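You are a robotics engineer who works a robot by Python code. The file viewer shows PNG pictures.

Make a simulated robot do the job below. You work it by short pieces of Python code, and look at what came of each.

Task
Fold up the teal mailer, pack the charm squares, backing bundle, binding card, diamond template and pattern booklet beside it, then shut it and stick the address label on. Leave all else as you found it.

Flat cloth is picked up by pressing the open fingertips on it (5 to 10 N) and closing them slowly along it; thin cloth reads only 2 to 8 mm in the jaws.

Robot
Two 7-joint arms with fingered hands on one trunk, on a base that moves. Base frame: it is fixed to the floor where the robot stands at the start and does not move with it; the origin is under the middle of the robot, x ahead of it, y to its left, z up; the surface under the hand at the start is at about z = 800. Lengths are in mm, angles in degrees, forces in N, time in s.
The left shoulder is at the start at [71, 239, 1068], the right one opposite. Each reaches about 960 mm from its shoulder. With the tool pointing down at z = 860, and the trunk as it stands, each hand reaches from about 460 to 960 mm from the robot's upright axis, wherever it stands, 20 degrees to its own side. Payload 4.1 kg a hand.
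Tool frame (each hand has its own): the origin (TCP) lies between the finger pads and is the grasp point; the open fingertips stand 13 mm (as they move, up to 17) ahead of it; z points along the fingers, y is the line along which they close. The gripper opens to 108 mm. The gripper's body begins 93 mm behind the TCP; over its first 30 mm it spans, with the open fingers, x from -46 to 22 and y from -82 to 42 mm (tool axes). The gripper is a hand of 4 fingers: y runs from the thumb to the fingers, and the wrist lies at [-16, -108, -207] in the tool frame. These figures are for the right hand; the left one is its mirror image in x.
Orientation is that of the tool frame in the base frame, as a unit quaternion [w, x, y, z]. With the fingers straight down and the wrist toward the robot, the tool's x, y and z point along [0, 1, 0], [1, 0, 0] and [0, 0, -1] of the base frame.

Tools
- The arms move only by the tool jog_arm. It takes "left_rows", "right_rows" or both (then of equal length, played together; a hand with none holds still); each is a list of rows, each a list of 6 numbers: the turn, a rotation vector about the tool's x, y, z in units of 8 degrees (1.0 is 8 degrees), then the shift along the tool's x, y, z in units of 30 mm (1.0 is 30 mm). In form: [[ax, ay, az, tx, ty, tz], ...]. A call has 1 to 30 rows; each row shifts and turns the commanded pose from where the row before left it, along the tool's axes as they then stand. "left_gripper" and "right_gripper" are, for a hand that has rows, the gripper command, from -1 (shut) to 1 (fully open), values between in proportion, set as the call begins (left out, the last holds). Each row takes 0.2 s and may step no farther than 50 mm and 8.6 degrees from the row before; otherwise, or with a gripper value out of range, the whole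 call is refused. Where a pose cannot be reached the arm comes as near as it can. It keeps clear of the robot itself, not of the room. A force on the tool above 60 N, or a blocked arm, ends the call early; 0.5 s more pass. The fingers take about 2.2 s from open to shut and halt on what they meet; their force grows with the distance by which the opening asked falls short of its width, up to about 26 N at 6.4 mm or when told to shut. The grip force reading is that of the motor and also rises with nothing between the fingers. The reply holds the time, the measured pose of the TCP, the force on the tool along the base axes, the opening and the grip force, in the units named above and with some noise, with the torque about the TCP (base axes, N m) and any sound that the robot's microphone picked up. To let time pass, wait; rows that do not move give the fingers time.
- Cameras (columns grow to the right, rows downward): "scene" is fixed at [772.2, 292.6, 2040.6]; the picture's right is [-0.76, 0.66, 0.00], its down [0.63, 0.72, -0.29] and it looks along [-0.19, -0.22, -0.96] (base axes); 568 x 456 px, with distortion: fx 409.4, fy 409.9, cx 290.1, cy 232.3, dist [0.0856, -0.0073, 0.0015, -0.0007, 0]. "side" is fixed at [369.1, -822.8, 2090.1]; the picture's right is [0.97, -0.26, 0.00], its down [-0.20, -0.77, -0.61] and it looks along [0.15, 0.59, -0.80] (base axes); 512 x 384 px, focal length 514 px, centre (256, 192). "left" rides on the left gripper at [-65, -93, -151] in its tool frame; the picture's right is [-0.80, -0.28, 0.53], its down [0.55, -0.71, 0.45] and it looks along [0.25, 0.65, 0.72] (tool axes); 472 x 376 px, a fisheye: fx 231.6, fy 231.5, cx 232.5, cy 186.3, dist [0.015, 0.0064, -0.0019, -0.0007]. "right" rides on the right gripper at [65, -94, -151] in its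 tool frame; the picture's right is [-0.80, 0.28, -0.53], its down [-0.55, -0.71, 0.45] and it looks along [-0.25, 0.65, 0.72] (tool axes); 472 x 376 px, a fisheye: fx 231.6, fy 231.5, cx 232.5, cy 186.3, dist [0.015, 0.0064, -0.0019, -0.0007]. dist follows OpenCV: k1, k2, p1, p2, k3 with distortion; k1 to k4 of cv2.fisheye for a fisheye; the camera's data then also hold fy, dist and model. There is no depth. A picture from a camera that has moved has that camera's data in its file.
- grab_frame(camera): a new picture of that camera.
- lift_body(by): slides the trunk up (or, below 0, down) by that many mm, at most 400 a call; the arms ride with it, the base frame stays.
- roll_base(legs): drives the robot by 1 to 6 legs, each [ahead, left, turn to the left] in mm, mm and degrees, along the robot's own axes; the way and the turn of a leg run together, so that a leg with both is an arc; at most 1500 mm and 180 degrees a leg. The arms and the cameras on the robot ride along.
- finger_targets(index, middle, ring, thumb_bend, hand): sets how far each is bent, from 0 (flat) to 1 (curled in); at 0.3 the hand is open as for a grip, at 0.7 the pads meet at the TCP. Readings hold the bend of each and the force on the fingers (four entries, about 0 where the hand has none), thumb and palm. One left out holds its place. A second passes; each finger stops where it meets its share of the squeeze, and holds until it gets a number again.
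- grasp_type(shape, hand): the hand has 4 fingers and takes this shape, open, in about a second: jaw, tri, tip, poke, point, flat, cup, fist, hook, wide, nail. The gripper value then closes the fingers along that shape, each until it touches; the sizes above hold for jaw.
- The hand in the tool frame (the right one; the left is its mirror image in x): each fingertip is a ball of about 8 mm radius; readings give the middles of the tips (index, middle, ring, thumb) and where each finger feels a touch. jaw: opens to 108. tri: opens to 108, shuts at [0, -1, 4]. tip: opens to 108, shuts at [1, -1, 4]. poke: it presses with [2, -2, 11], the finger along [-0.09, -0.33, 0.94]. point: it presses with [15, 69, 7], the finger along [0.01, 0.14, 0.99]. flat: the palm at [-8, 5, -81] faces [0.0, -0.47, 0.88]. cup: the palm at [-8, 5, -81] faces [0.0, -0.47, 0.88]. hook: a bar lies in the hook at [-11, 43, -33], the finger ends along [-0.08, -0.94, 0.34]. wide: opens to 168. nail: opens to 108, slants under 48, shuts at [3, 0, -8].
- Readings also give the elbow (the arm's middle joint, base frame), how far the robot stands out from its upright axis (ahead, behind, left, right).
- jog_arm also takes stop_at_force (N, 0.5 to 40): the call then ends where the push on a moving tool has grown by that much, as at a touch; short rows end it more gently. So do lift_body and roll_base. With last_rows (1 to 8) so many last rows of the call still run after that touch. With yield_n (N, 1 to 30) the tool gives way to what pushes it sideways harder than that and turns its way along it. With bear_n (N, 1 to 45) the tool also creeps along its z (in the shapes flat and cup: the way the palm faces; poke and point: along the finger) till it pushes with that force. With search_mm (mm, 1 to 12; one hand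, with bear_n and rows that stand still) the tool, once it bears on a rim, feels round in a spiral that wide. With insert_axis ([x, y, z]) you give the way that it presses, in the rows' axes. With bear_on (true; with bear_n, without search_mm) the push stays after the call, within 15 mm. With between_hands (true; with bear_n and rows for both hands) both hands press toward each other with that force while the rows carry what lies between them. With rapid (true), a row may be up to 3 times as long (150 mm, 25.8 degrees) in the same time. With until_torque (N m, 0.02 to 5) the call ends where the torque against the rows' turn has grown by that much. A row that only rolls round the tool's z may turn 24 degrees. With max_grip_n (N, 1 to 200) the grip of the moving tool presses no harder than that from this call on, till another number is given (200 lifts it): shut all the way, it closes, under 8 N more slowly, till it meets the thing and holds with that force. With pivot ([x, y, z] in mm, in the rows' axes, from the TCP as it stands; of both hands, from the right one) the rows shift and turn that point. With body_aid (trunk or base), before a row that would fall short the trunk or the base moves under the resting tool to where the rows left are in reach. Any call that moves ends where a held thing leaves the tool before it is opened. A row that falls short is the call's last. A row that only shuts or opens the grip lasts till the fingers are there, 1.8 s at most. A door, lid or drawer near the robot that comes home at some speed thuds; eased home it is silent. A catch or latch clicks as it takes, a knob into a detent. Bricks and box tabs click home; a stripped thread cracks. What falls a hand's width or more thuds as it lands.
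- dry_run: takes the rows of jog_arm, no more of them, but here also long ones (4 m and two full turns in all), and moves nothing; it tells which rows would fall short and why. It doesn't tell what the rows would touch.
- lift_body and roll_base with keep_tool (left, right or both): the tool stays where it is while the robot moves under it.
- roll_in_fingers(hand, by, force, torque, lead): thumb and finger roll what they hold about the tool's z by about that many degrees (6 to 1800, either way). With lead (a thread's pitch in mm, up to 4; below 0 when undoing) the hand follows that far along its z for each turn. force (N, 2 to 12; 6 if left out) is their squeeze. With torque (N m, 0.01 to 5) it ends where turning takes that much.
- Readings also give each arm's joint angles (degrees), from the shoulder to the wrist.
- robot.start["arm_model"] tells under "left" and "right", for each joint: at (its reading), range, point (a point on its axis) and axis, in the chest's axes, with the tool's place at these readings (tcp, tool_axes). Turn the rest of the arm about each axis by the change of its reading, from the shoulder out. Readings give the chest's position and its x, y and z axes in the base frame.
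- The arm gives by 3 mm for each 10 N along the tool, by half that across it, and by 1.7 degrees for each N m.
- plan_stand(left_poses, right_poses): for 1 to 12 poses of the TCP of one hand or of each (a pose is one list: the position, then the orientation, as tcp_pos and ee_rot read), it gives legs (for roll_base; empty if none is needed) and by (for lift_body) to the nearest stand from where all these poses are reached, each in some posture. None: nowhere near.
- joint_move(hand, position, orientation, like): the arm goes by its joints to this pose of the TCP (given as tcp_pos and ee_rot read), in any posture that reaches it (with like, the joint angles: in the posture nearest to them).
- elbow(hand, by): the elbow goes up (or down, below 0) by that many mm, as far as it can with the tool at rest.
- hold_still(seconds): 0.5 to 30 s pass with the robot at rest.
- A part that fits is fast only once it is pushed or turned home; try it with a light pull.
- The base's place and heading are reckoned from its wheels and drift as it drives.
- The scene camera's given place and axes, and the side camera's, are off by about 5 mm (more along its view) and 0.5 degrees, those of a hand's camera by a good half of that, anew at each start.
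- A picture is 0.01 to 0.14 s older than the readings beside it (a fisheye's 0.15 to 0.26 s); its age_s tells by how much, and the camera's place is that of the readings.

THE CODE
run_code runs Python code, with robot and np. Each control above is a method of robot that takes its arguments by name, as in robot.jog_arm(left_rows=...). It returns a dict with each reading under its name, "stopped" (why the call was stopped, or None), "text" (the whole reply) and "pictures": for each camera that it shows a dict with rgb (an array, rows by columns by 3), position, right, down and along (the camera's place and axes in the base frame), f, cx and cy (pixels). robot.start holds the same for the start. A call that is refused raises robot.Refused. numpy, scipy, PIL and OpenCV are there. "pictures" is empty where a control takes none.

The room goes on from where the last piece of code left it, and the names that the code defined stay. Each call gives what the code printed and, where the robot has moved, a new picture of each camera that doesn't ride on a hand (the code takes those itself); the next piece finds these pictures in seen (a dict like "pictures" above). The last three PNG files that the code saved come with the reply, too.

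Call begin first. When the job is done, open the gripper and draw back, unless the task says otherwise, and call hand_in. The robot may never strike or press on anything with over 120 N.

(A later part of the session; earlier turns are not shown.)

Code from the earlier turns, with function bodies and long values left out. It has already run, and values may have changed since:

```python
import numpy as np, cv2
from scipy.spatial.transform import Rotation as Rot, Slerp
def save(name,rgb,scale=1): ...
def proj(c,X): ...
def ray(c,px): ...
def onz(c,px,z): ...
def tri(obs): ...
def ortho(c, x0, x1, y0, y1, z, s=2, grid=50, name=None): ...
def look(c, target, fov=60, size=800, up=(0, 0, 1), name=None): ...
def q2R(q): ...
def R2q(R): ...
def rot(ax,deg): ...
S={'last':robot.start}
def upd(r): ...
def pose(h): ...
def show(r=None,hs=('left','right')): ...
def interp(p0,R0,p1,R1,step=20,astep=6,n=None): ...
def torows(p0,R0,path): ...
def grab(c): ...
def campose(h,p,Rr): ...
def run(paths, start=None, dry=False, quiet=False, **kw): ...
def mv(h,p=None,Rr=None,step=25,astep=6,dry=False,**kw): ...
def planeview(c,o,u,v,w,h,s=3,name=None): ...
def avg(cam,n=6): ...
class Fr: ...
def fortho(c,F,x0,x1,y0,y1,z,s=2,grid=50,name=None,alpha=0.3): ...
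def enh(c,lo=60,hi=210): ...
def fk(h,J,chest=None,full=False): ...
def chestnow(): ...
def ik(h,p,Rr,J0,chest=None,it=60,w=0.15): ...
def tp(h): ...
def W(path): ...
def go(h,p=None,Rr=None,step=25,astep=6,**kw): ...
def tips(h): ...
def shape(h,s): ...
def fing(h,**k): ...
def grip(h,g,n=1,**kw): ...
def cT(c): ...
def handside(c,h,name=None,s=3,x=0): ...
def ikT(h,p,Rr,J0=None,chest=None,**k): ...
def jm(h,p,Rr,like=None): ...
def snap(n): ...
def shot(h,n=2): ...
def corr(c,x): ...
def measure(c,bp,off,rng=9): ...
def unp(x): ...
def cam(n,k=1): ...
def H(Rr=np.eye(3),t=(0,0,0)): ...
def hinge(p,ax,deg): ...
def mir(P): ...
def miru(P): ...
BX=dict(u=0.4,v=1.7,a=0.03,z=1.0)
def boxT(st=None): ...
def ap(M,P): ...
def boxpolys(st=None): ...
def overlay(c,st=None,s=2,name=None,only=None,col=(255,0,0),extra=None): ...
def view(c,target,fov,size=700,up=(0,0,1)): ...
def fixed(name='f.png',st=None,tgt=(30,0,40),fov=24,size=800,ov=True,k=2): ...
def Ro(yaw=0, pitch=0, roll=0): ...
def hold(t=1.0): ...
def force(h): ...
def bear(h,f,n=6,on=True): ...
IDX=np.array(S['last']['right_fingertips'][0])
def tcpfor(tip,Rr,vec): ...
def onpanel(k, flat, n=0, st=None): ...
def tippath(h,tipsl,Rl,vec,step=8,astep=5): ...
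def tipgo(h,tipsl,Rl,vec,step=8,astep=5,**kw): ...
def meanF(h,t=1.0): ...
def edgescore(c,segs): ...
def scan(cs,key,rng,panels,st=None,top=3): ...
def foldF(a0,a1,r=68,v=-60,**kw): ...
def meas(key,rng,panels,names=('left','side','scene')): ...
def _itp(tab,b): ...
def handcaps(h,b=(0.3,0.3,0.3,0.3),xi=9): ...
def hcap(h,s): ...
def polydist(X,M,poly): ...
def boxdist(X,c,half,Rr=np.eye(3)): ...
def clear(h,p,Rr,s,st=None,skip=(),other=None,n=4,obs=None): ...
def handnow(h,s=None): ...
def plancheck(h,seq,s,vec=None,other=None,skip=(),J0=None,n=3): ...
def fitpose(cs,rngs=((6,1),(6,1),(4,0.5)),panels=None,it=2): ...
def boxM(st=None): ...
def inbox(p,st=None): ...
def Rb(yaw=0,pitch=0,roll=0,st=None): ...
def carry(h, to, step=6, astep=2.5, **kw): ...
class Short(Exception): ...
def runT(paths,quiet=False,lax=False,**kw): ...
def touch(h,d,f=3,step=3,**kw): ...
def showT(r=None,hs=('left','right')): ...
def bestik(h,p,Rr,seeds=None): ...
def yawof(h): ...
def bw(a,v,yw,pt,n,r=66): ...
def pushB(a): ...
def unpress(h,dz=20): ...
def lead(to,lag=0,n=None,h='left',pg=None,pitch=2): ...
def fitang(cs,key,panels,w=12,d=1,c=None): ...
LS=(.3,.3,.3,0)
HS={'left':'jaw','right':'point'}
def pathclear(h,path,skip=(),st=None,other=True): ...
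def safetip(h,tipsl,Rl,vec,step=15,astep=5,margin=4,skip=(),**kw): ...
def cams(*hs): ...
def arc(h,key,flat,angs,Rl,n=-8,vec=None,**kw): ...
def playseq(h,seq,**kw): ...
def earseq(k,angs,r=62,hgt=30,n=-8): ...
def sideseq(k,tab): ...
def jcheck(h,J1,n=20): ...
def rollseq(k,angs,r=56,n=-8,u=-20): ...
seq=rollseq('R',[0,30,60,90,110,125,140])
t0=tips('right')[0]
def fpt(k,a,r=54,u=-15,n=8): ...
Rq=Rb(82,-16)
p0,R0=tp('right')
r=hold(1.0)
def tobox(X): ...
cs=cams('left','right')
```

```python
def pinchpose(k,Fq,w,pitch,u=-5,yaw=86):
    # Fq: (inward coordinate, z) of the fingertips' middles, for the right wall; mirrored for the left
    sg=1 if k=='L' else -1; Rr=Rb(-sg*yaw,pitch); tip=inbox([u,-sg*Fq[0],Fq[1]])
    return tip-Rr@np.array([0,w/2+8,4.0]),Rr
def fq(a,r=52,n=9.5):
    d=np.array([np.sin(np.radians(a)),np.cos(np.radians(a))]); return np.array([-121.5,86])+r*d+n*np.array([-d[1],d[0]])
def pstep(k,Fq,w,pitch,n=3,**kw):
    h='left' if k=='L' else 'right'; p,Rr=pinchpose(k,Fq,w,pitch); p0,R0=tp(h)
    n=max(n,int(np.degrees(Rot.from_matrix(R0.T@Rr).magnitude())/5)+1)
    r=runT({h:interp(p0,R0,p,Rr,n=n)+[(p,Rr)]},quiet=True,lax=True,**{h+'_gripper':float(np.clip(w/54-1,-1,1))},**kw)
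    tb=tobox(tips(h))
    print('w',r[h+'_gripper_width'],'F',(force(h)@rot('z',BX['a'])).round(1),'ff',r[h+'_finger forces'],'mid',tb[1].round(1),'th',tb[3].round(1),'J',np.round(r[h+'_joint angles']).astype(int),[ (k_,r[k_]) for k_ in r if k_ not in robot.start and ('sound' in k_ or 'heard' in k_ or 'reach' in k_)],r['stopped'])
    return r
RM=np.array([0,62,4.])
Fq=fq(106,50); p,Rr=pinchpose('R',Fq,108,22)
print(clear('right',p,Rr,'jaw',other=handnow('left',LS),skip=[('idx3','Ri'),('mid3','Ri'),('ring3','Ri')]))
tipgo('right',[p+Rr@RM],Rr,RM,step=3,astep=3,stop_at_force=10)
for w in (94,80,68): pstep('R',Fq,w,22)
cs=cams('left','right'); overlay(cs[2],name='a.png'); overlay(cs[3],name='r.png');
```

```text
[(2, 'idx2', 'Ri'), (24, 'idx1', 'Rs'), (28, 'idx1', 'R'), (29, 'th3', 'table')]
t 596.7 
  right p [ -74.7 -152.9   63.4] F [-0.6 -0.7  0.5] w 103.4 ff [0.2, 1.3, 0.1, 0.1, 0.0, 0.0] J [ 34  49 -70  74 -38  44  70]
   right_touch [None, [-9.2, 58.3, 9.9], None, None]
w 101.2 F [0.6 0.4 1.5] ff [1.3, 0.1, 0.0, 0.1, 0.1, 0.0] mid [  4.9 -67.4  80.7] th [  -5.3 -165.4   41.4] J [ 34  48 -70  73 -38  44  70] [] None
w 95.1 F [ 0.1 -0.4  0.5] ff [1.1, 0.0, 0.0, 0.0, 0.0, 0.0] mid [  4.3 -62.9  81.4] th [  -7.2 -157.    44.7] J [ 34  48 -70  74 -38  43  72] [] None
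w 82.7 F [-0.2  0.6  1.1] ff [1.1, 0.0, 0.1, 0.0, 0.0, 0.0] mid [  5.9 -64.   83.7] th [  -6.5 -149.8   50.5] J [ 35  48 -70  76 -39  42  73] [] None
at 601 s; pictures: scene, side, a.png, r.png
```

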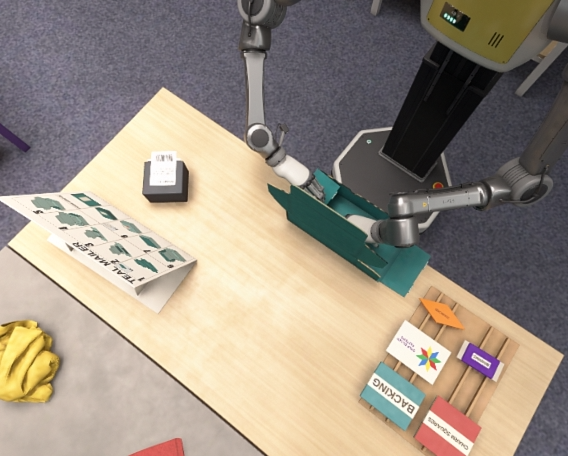

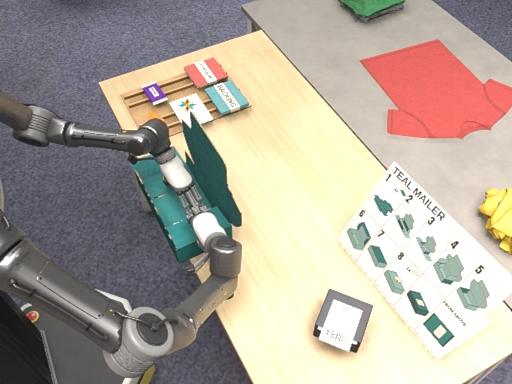

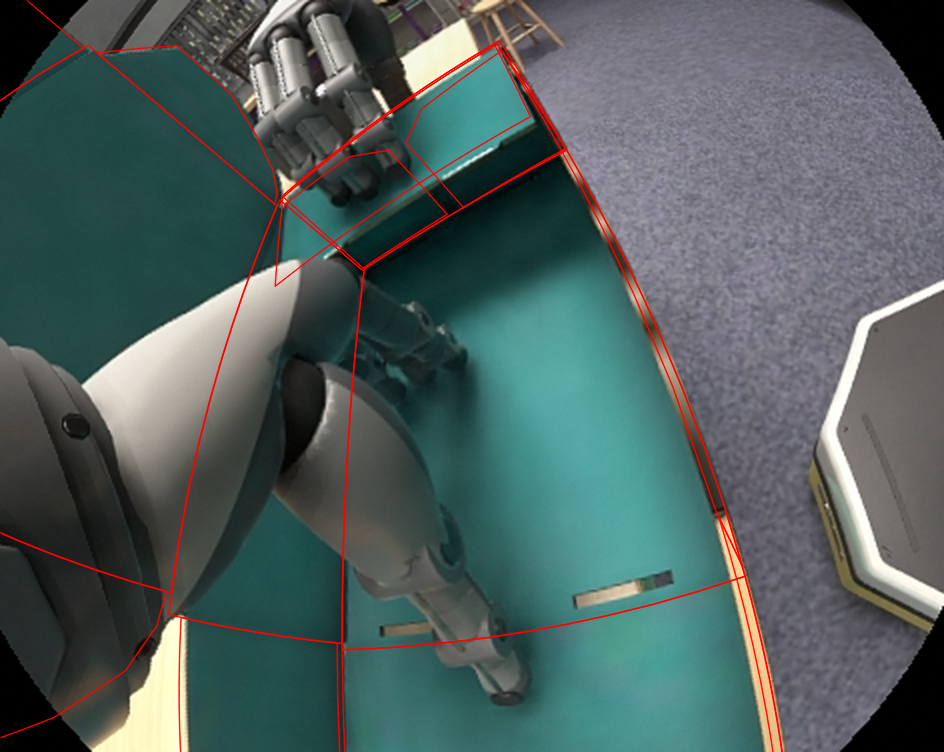

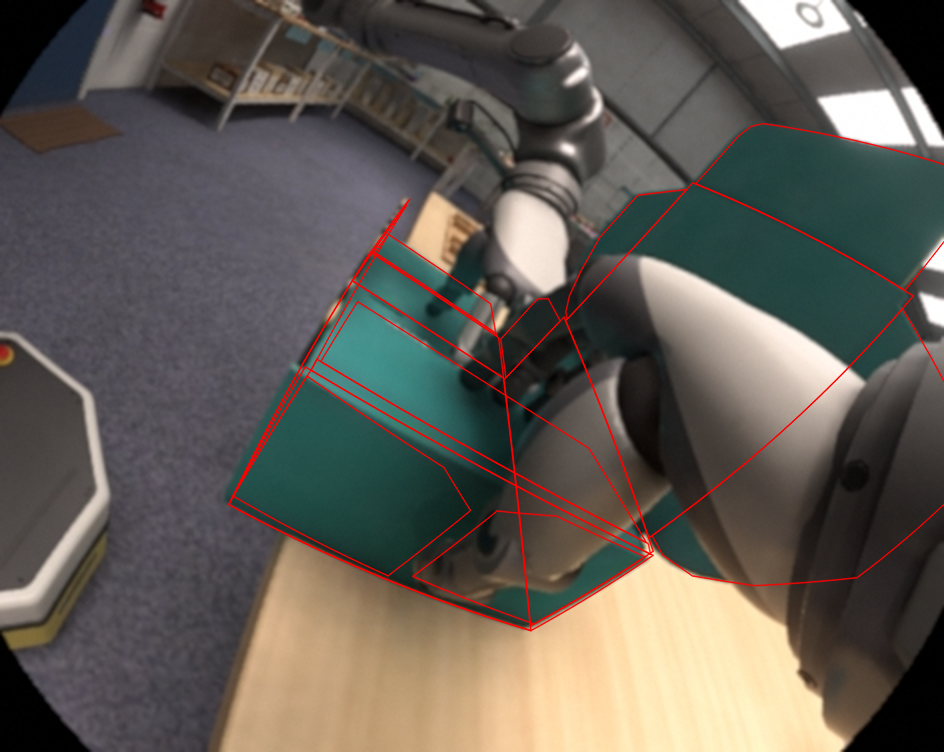

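```python
def pfold(k,a,zt,r=52,vt=-137.5,**kw):
    Fq=fq(a,r); d=Fq-np.array([vt,zt]); w=np.linalg.norm(d)-16; pitch=np.degrees(np.arctan2(d[1],d[0]))
    print('a',a,'w',round(w,1),'pitch',round(pitch,1),'want',Fq.round(1),end=' | ')
    return pstep(k,Fq,w,pitch,**kw)
pfold('R',108,52); hold(0.6); print(S['last']['right_gripper_width'],S['last']['right_finger forces'],S['last']['right_bend'])
pfold('R',120,47); hold(0.6); print(S['last']['right_gripper_width'],S['last']['right_finger forces'],S['last']['right_bend'])
pfold('R',132,44); hold(0.6); print(S['last']['right_gripper_width'],S['last']['right_finger forces'],S['last']['right_bend'])
showT()
cs=cams('left','right'); st={'Rs':90,'Ri':42}; overlay(cs[2],st,name='a.png'); overlay(cs[3],st,name='r.png');
```

```text
a 108 w 57.5 pitch 21.5 want [-69.1  79. ] | w 55.2 F [-0.7 -2.4  0.4] ff [1.2, 0.2, 0.0, 0.1, 3.1, 0.0] mid [  5.2 -68.8  76.8] th [  -6.8 -135.3   53.7] J [ 36  48 -71  76 -40  41  74] [] None
56.4 [0.7, 0.0, 0.1, 0.1, 0.9, 0.1] [0.49, 0.48, 0.52, 0.49]
a 120 w 53.1 pitch 17.9 want [-71.7  68.2] | w 53.3 F [ 0.1 -1.3  1.7] ff [0.3, 0.0, 1.1, 0.1, 1.4, 0.0] mid [  5.2 -71.1  69.8] th [  -5.3 -137.5   48.2] J [ 38  48 -74  76 -42  39  77] [] None
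53.7 [0.4, 0.1, 1.1, 0.0, 1.5, 0.0] [0.5, 0.49, 0.53, 0.51]
a 132 w 46.6 pitch 13.2 want [-76.5  58.3] | w 44.9 F [ 0.8 -1.   4.1] ff [1.4, 0.4, 1.1, 0.0, 3.5, 0.0] mid [  4.1 -76.4  59.5] th [  -8.  -134.8   47.5] J [ 41  49 -78  77 -46  36  83] [] None
46.0 [0.3, 0.0, 1.6, 0.0, 0.8, 0.1] [0.53, 0.52, 0.55, 0.54]
t 607.1 
  left p [-69.1  39.7  11.2] F [-1.1  2.6 20.5] w 130.6 ff [0.9, 19.2, 0.0, 0.1, 0.0, 0.0] J [ 17  17 -36  94  46 -64 -38]
  right p [ -75.9 -128.7   56.6] F [0.6 0.6 1.9] w 46.0 ff [0.3, 0.0, 1.6, 0.0, 0.8, 0.1] J [ 41  49 -78  77 -46  36  83]
   left_still pressing with 20
   left_touch [[-9.2, 60.6, 9.6], [10.1, 64.9, 11.3], None, None]
   right_touch [None, None, [-27.9, 24.8, 4.8], [-1.5, -23.9, 4.5]]
at 607 s; pictures: scene, side, a.png, r.png
```

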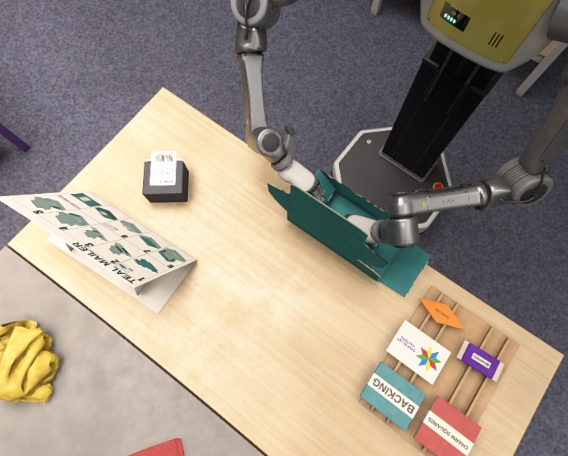

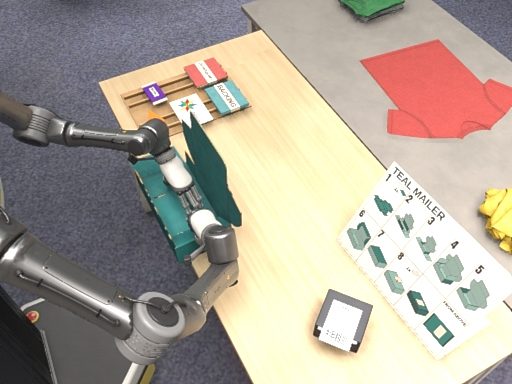

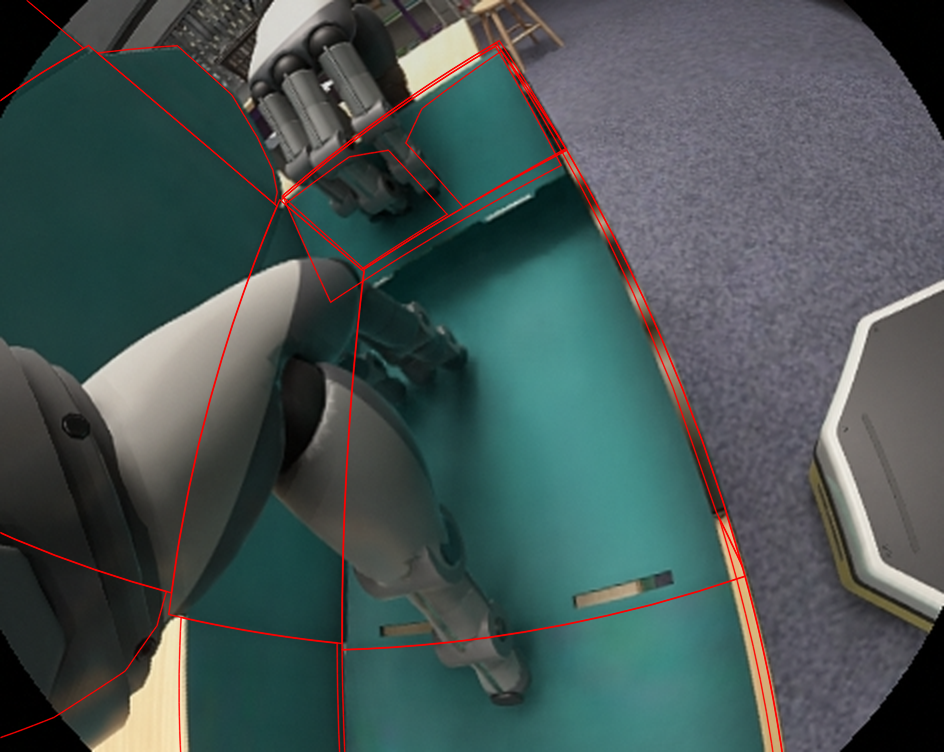

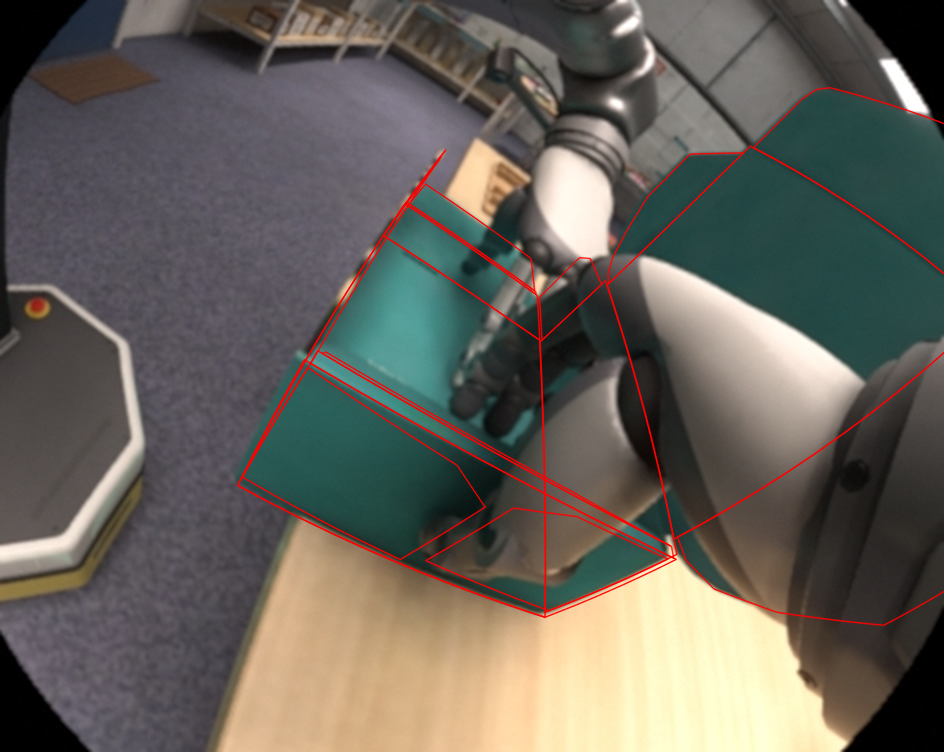

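```python
def extra(r): return {k:r[k] for k in r if k not in robot.start and not any(s in k for s in ('touch','mean force','allow a turn','still pressing'))}
for a,zt in ((144,41),(155,38),(164,36)):
    r=pfold('R',a,zt); r2=hold(0.6); print('   ',r2['right_gripper_width'],r2['right_finger forces'],extra(r),extra(r2))
cs=cams('left','right'); st={'Rs':90,'Ri':74}; overlay(cs[2],st,name='a.png')
for a,zt in ((172,35),(180,34)):
    r=pfold('R',a,zt); r2=hold(0.6); print('   ',r2['right_gripper_width'],r2['right_finger forces'],extra(r),extra(r2))
cs=cams('left','right'); st={'Rs':90,'Ri':90}; overlay(cs[2],st,name='l.png',only=[]); overlay(cs[3],st,name='r.png');
```

```text
a 144 w 38.9 pitch 8.9 want [-83.2  49.5] | w 39.7 F [-0.5 -0.4  3.6] ff [1.7, 0.0, 1.4, 0.0, 2.7, 0.0] mid [  4.5 -84.9  50.3] th [  -6.9 -136.6   42.2] J [ 44  49 -82  77 -49  34  87] [] None
    37.3 [1.1, 0.5, 1.0, 0.0, 1.3, 0.0] {} {}
a 155 w 30.8 pitch 6.0 want [-90.9  42.9] | w 33.6 F [-0.2 -0.8  2.8] ff [1.6, 0.5, 0.8, 0.0, 3.2, 0.0] mid [  4.7 -89.9  45. ] th [  -8.  -136.1   40.2] J [ 46  48 -85  77 -52  33  91] [] None
    33.5 [1.5, 0.3, 1.0, 0.0, 3.3, 0.0] {} {}
a 164 w 23.6 pitch 3.8 want [-98.   38.6] | w 31.5 F [-0.4 -0.2  2.5] ff [1.0, 0.1, 1.5, 0.0, 1.7, 0.0] mid [  4.8 -95.9  38.1] th [  -7.2 -138.1   36.5] J [ 48  48 -87  77 -53  32  92] [] None
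    31.5 [0.7, 0.1, 1.8, 0.1, 1.8, 0.0] {} {}
a 172 w 16.7 pitch 1.5 want [-104.9   35.8] | w 28.4 F [-1.5  2.6  3.6] ff [1.7, 0.3, 2.3, 0.0, 1.0, 0.0] mid [  6.8 -96.1  38. ] th [  -5.3 -135.8   38.9] J [ 50  48 -89  77 -55  32  96] [] None
    28.1 [2.1, 0.5, 2.8, 0.1, 1.8, 0.0] {} {}
a 180 w 9.5 pitch 0.0 want [-112.   34.] | w 26.8 F [0.5 9.3 8.4] ff [6.4, 3.7, 1.8, 0.0, 0.9, 0.1] mid [   4.  -100.    35.3] th [  -7.9 -139.2   37.5] J [ 51  48 -90  77 -56  31  98] [] None
    27.4 [5.9, 3.5, 1.3, 0.0, 0.8, 0.0] {} {}
at 617 s; pictures: scene, side, a.png, l.png, r.png
```

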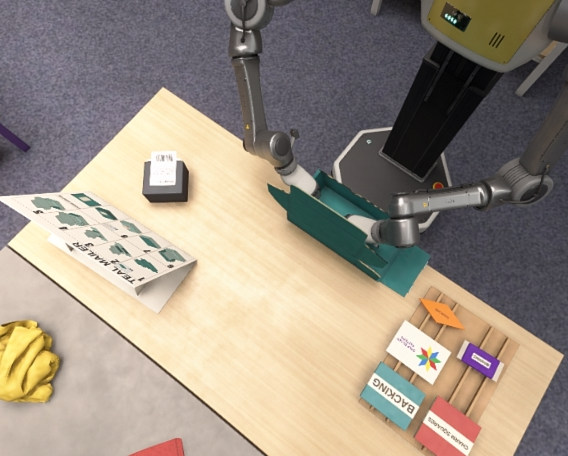

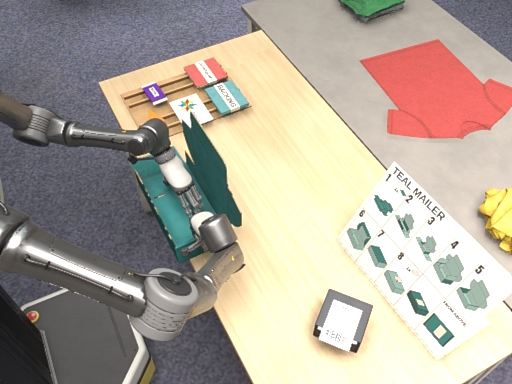

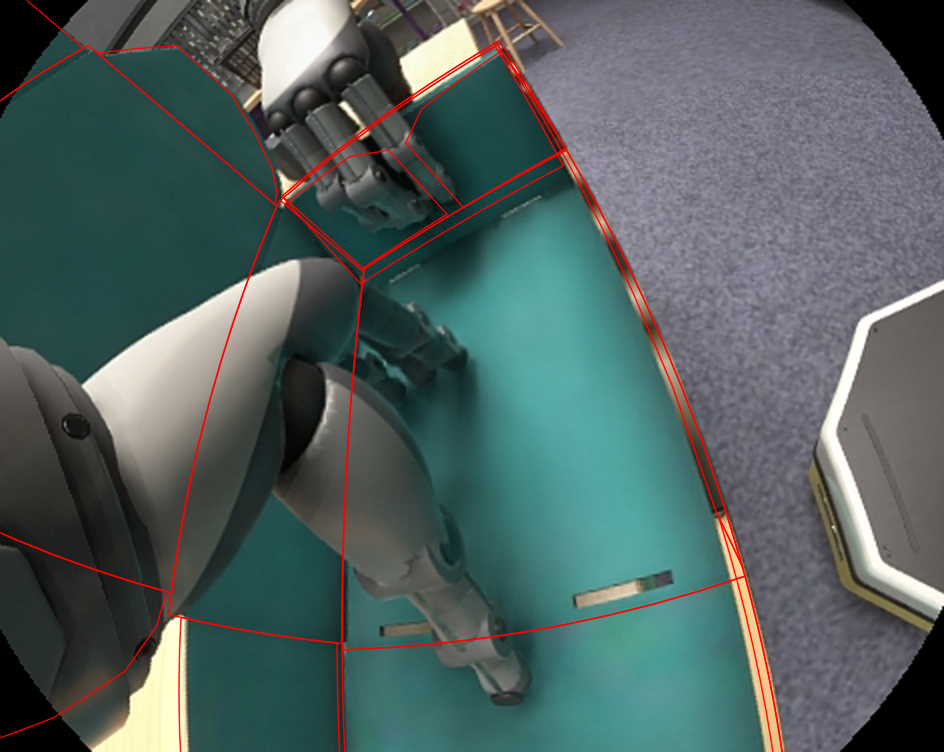

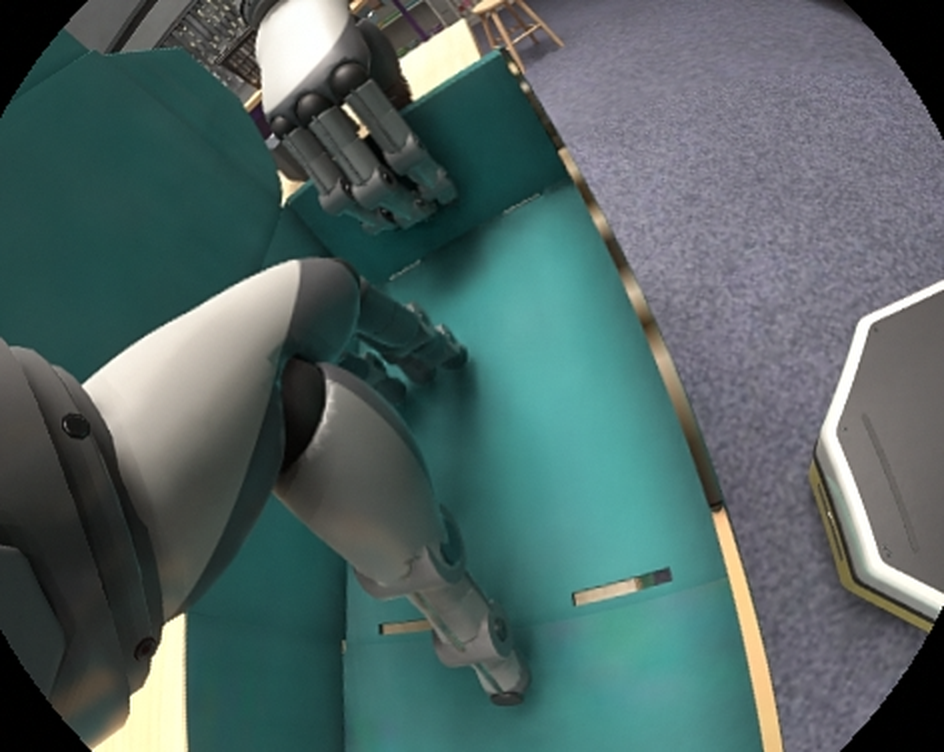

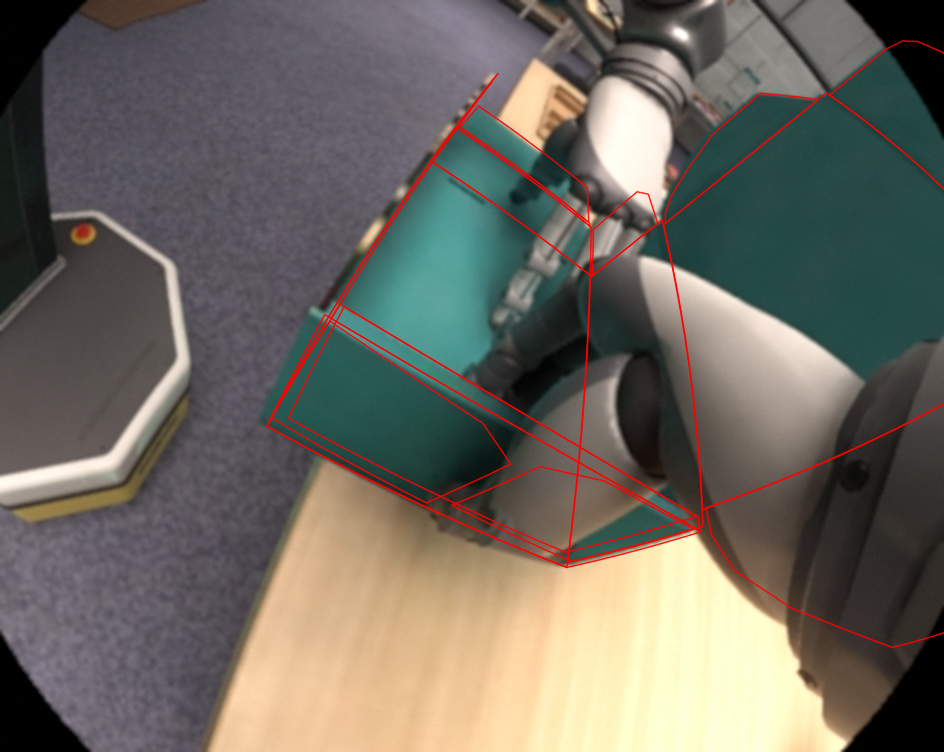

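```python
p0,R0=tp('right'); go('right',p0+rot('z',BX['a'])@np.array([0,8,5]),R0,step=3,lax=True)
print(tobox(tips('right')).round(1))
def squeeze(k,w,vt=-137,z=38,**kw):
    r=pstep(k,np.array([vt+16+w,z]),w,0,**kw); h='left' if k=='L' else 'right'
    r2=hold(0.8); print('   ',r2[h+'_gripper_width'],r2[h+'_finger forces'],force(h).round(1),extra(r),extra(r2)); return r2
squeeze('R',21,max_grip_n=200)
cs=cams('left','right'); overlay(cs[2],name='a.png',only=[])
squeeze('R',15)
cs=cams('left','right'); overlay(cs[2],name='l.png',only=[]); overlay(cs[3],st,name='r.png');
```

```text
t 618.6 
  right p [ -73.4 -140.5   42.6] F [ 0.1 -1.5 -0.1] w 25.3 ff [1.1, 0.4, 0.1, 0.1, 2.6, 0.0] J [ 52  48 -92  78 -57  30 100]
   right_touch [[8.2, 14.5, 6.0], None, None, [-0.3, -11.1, 3.0]]
[[ -13.9  -98.7   38.3]
 [   5.4  -98.3   38.6]
 [  23.2  -97.9   42.7]
 [  -7.  -136.8   39.4]]
w 22.1 F [-0.8 -1.5  0. ] ff [4.5, 2.1, 0.6, 0.0, 8.0, 0.1] mid [  5.  -98.2  38.3] th [  -6.7 -136.1   39.5] J [ 52  48 -91  78 -56  31  99] [] None
    23.6 [3.0, 1.9, 0.5, 0.0, 5.0, 0.0] [-0.8 -0.5  1.3] {} {}
w 20.0 F [-0.8 -1.3  2.8] ff [10.5, 5.4, 2.1, 0.0, 18.6, 0.1] mid [   5.7 -102.3   37.5] th [  -6.9 -135.9   39.1] J [ 52  48 -91  78 -56  31  99] [] None
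    19.6 [9.9, 5.2, 2.5, 0.0, 18.7, 0.1] [-0.2 -1.7  4.3] {} {}
at 623 s; pictures: scene, side, a.png, l.png, r.png
```

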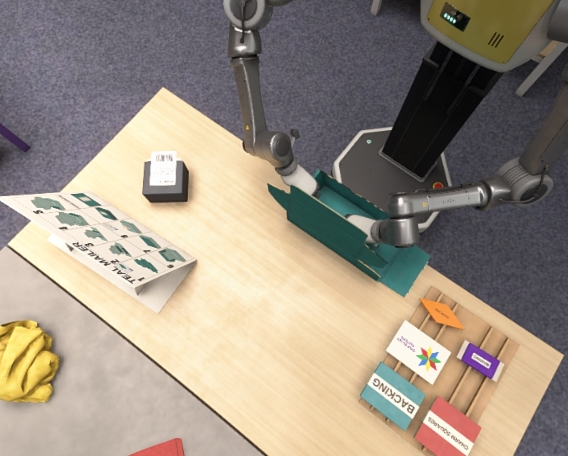

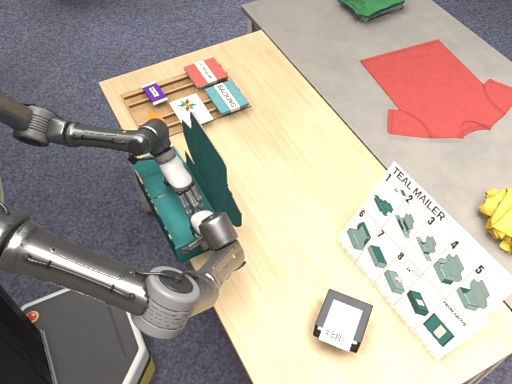

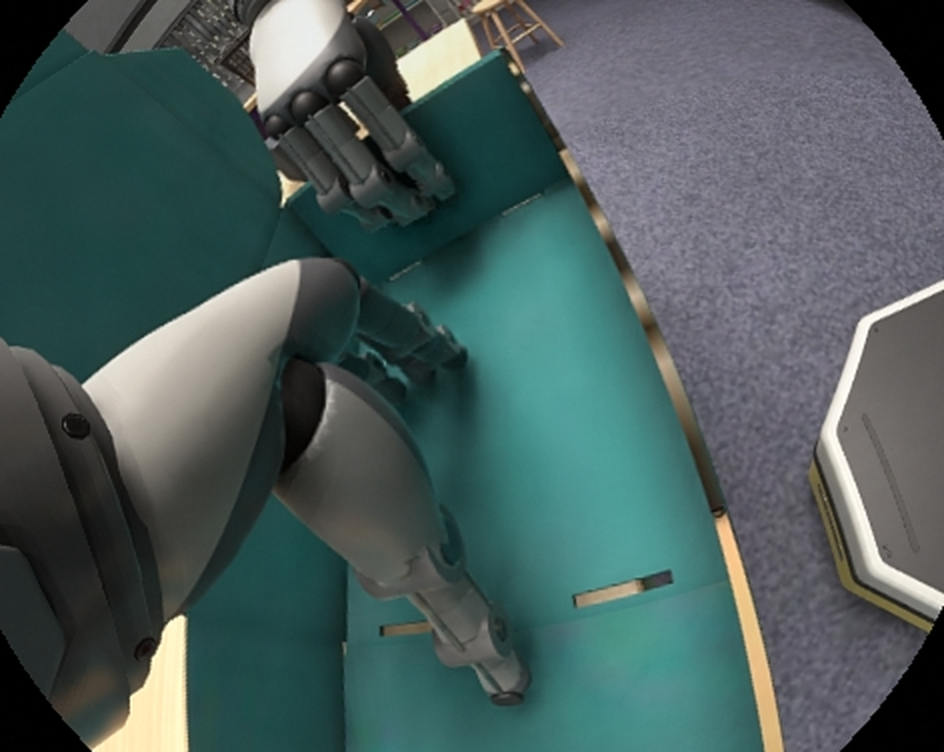

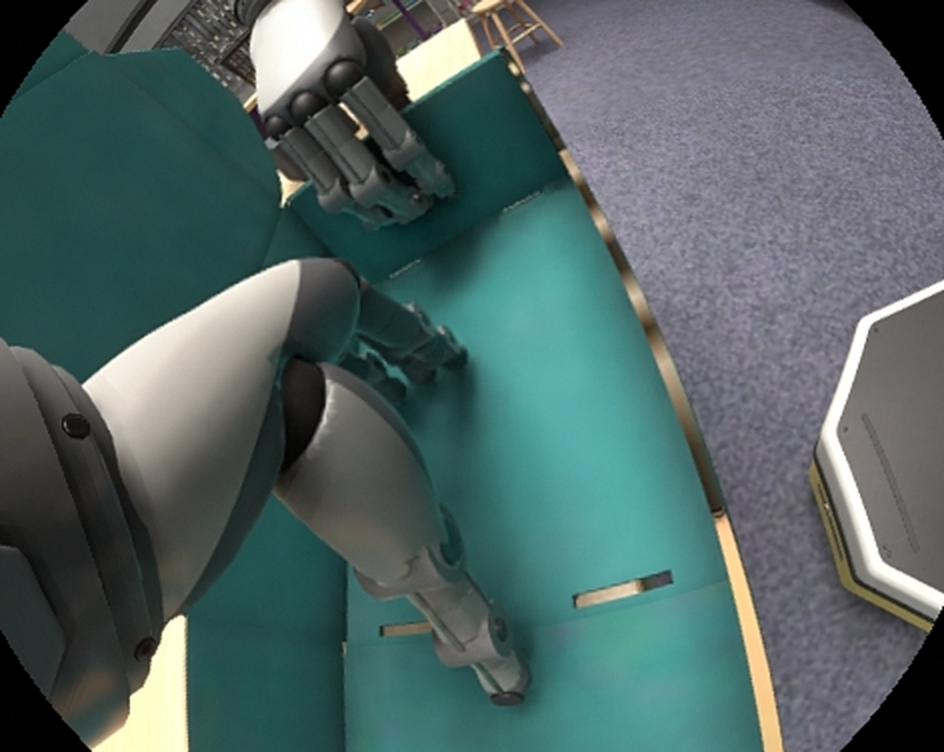

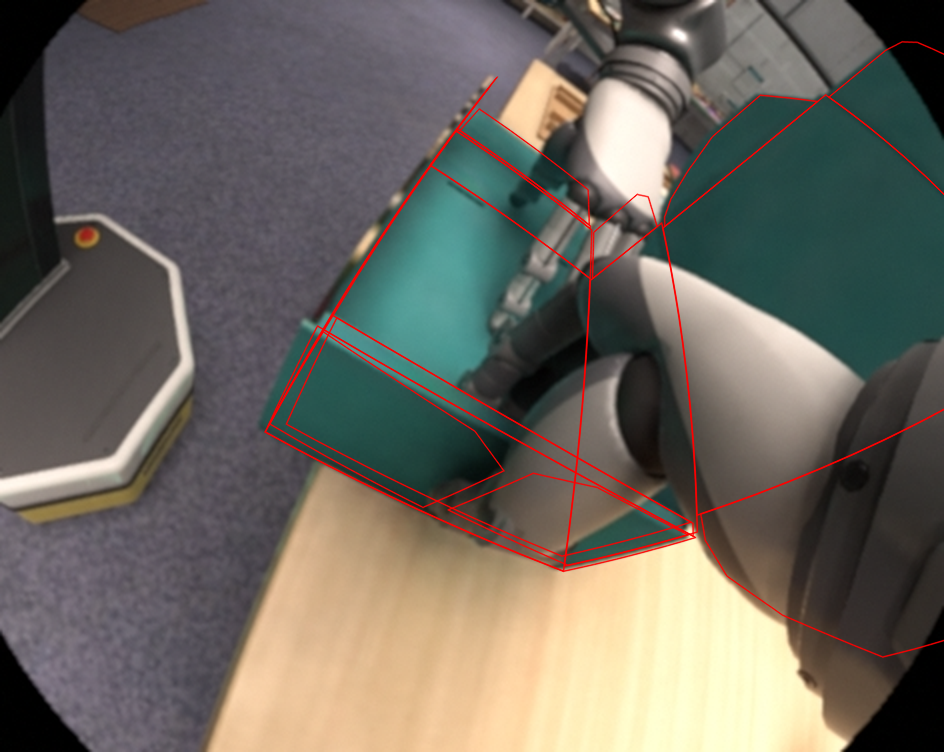

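```python
cl=cam('left',5); cr=cam('right',5); csd=cam('side',4); csc=cam('scene',4)
def gam(c,g=0.6):
    d=dict(c); d.pop('_g',None); d['rgb']=(255*(c['rgb']/255.)**g).astype(np.uint8); return d
st={'Rs':90,'Ri':72}
v1=view(gam(cl),inbox([-50,-110,45]),36,800); v2=view(gam(cr),inbox([-70,-120,60]),40,800)
save('a.png',np.hstack([v1['rgb'],overlay(v1,st,1,only=['R','Rs','Ri','F','base'])]))
save('b.png',np.hstack([v2['rgb'],overlay(v2,st,1,only=['R','Rs','Ri','F','base'])]))
v3=view(gam(csd),inbox([-70,-120,60]),7,800); v4=view(gam(csc),inbox([-60,-115,60]),8,800,up=(1,0,0))
save('c.png',np.hstack([v3['rgb'],v4['rgb']]))
```

```text
at 623 s; pictures: a.png, b.png, c.png
```

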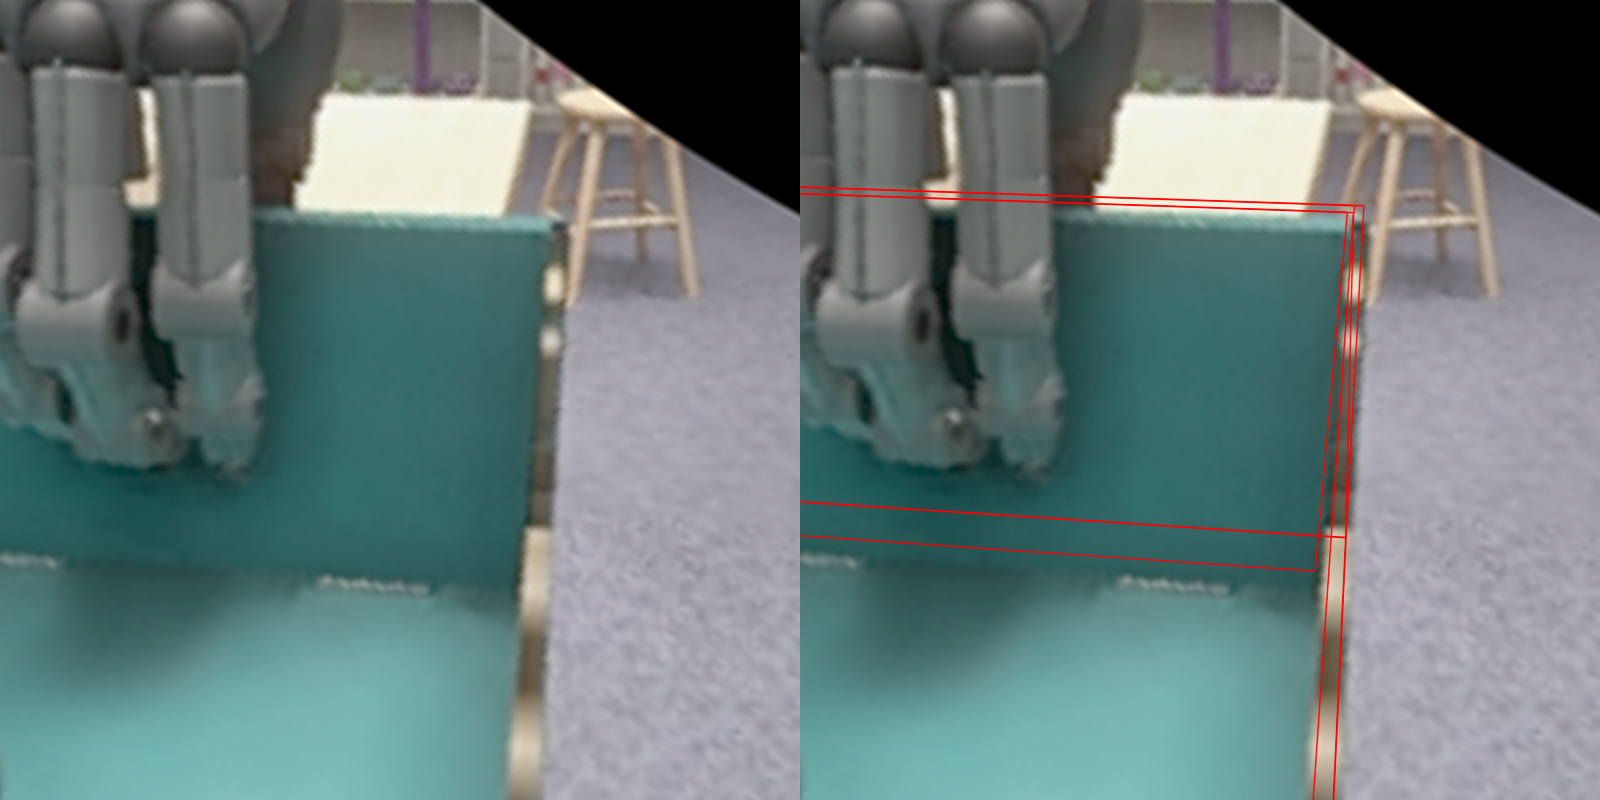

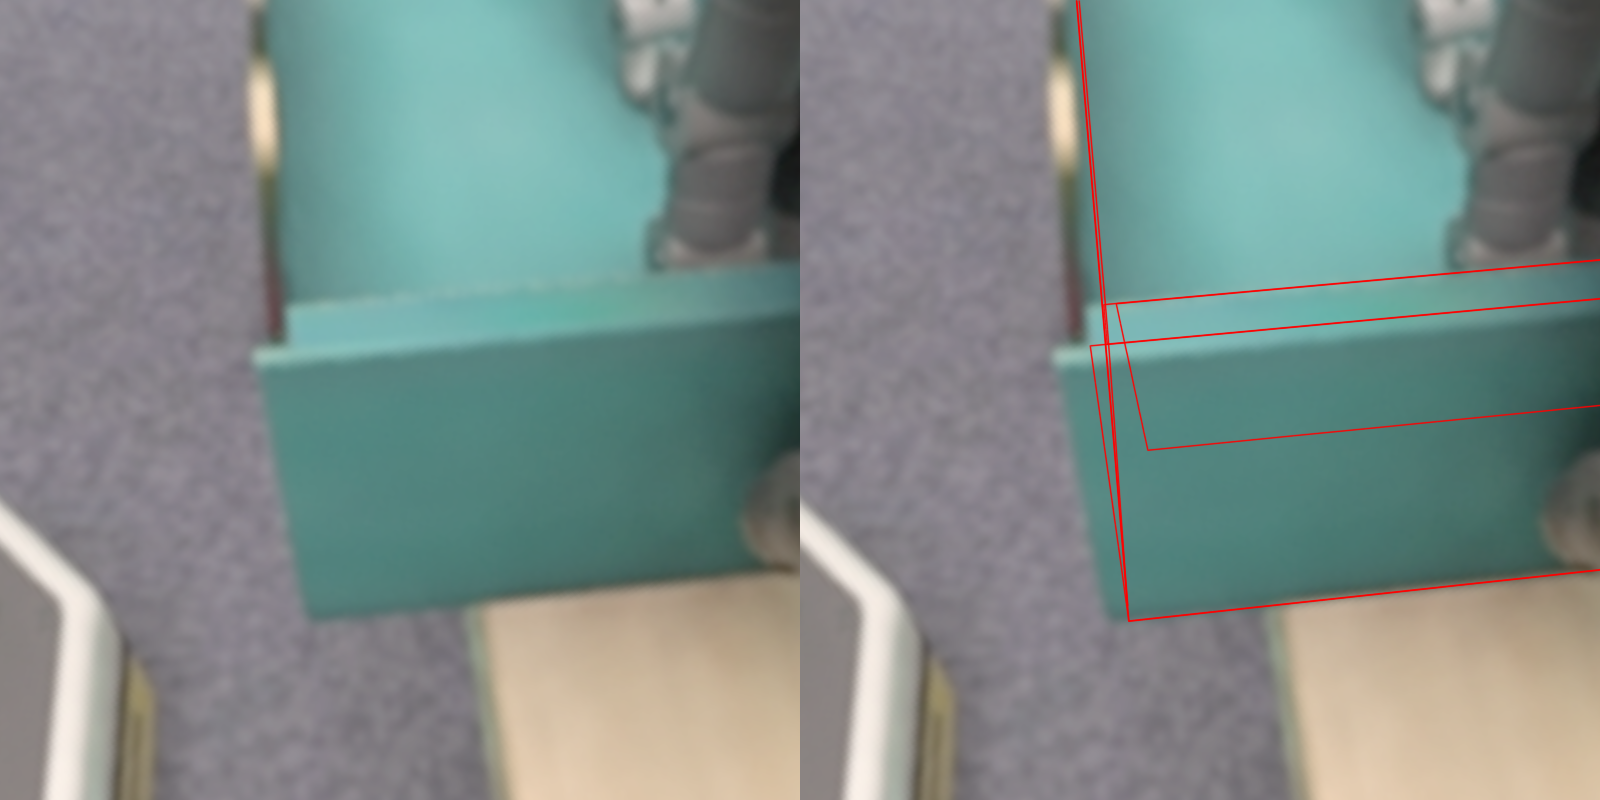

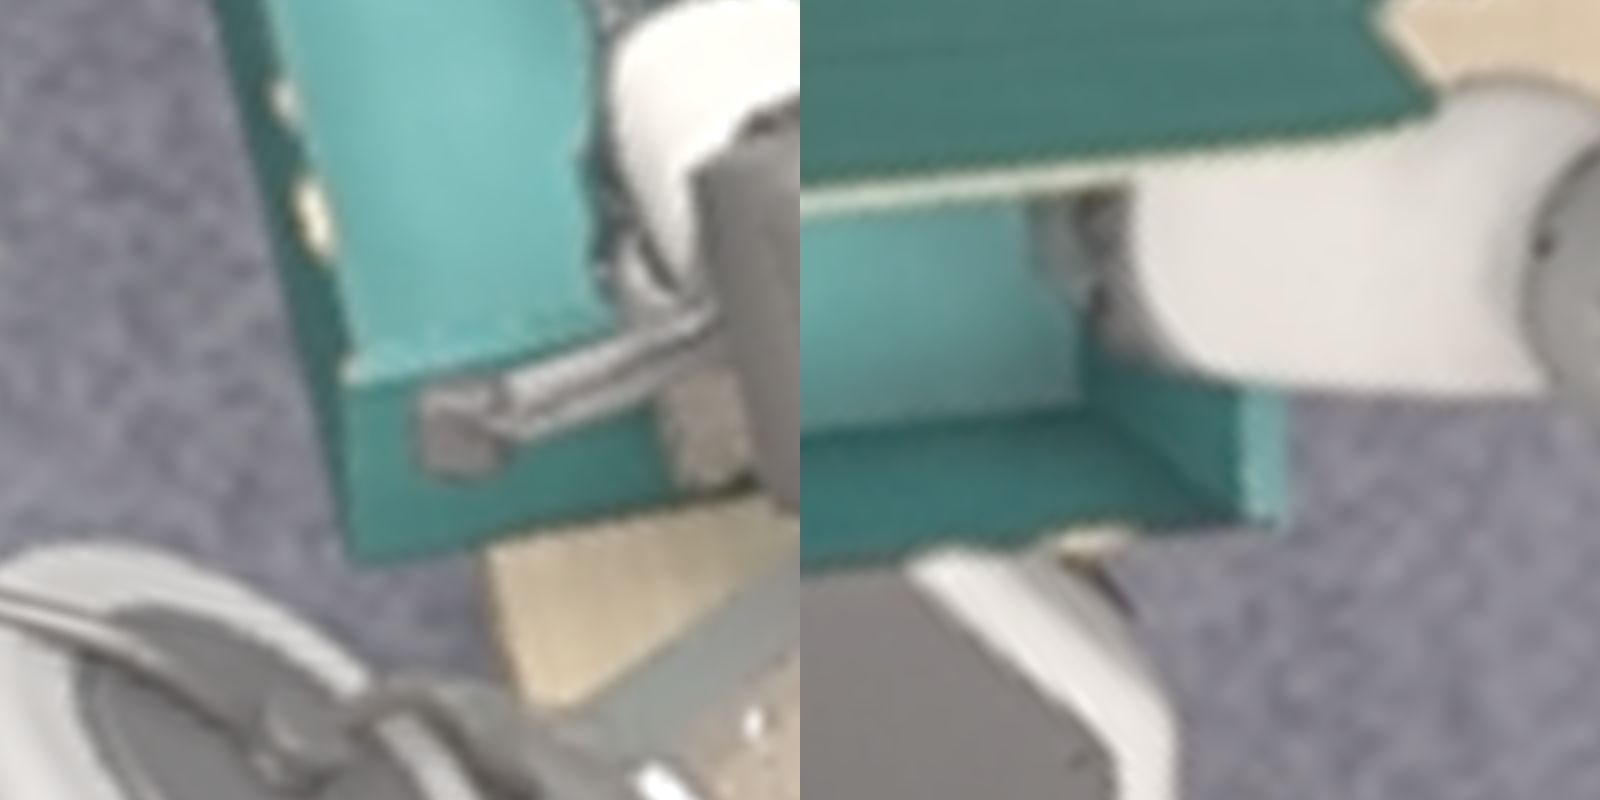

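```python
print(tobox(onz(v1,(320,582),3.5)).round(1),tobox(onz(v1,(432,588),3.5)).round(1),tobox(onz(v1,(480,586),5.5)).round(1))
print(tobox(tri([(v2,(255,352)),(v3,(345,375)),(v4,(1288-800,522))])[0]).round(1))
p0,R0=tp('right')
r=runT({'right':interp(p0,R0,p0+rot('z',BX['a'])@np.array([0,-1,4]),R0,n=4)},right_gripper=-1,lax=True); print(extra(r))
for i in range(3):
    r=hold(1.0); print(r['right_gripper_width'],r['right_finger forces'],force('right').round(1),extra(r))
print(tobox(tips('right')).round(1))
cl=cam('left',3); v1=view(gam(cl),inbox([-30,-110,45]),50,800); cr=cam('right',3); v2=view(gam(cr),inbox([-70,-120,60]),40,800); save('a.png',np.hstack([v1['rgb'],v2['rgb']]))
```

```text
[-33.  -98.    3.5] [-58.9 -98.8   3.5] [-69.8 -97.9   5.5]
[ -84.5 -128.1   85.3]
t 624.1 
  right p [ -72.6 -143.5   41.7] F [ 1.9 -1.5  0.6] w 18.2 ff [10.0, 5.1, 2.3, 0.0, 19.6, 0.0] J [ 52  49 -91  78 -56  31  99]
   right_touch [[9.2, 12.4, 5.2], [-11.1, 12.7, 5.3], [-27.4, 12.7, 0.8], [1.0, -8.2, 2.3]]
{}
17.8 [9.7, 4.5, 2.2, 0.1, 19.9, 0.0] [ 2.2 -2.1 -0.5] {}
17.6 [10.1, 4.4, 2.1, 0.1, 20.1, 0.0] [ 2.5 -3.9 -0.1] {}
17.5 [9.9, 4.1, 2.4, 0.0, 20.1, 0.0] [ 1.9 -3.1 -0.7] {}
[[ -13.4 -107.8   38.9]
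 [   5.7 -106.6   41.2]
 [  23.8 -107.6   43.2]
 [  -6.1 -135.3   40.9]]
at 627 s; pictures: scene, side, a.png
```

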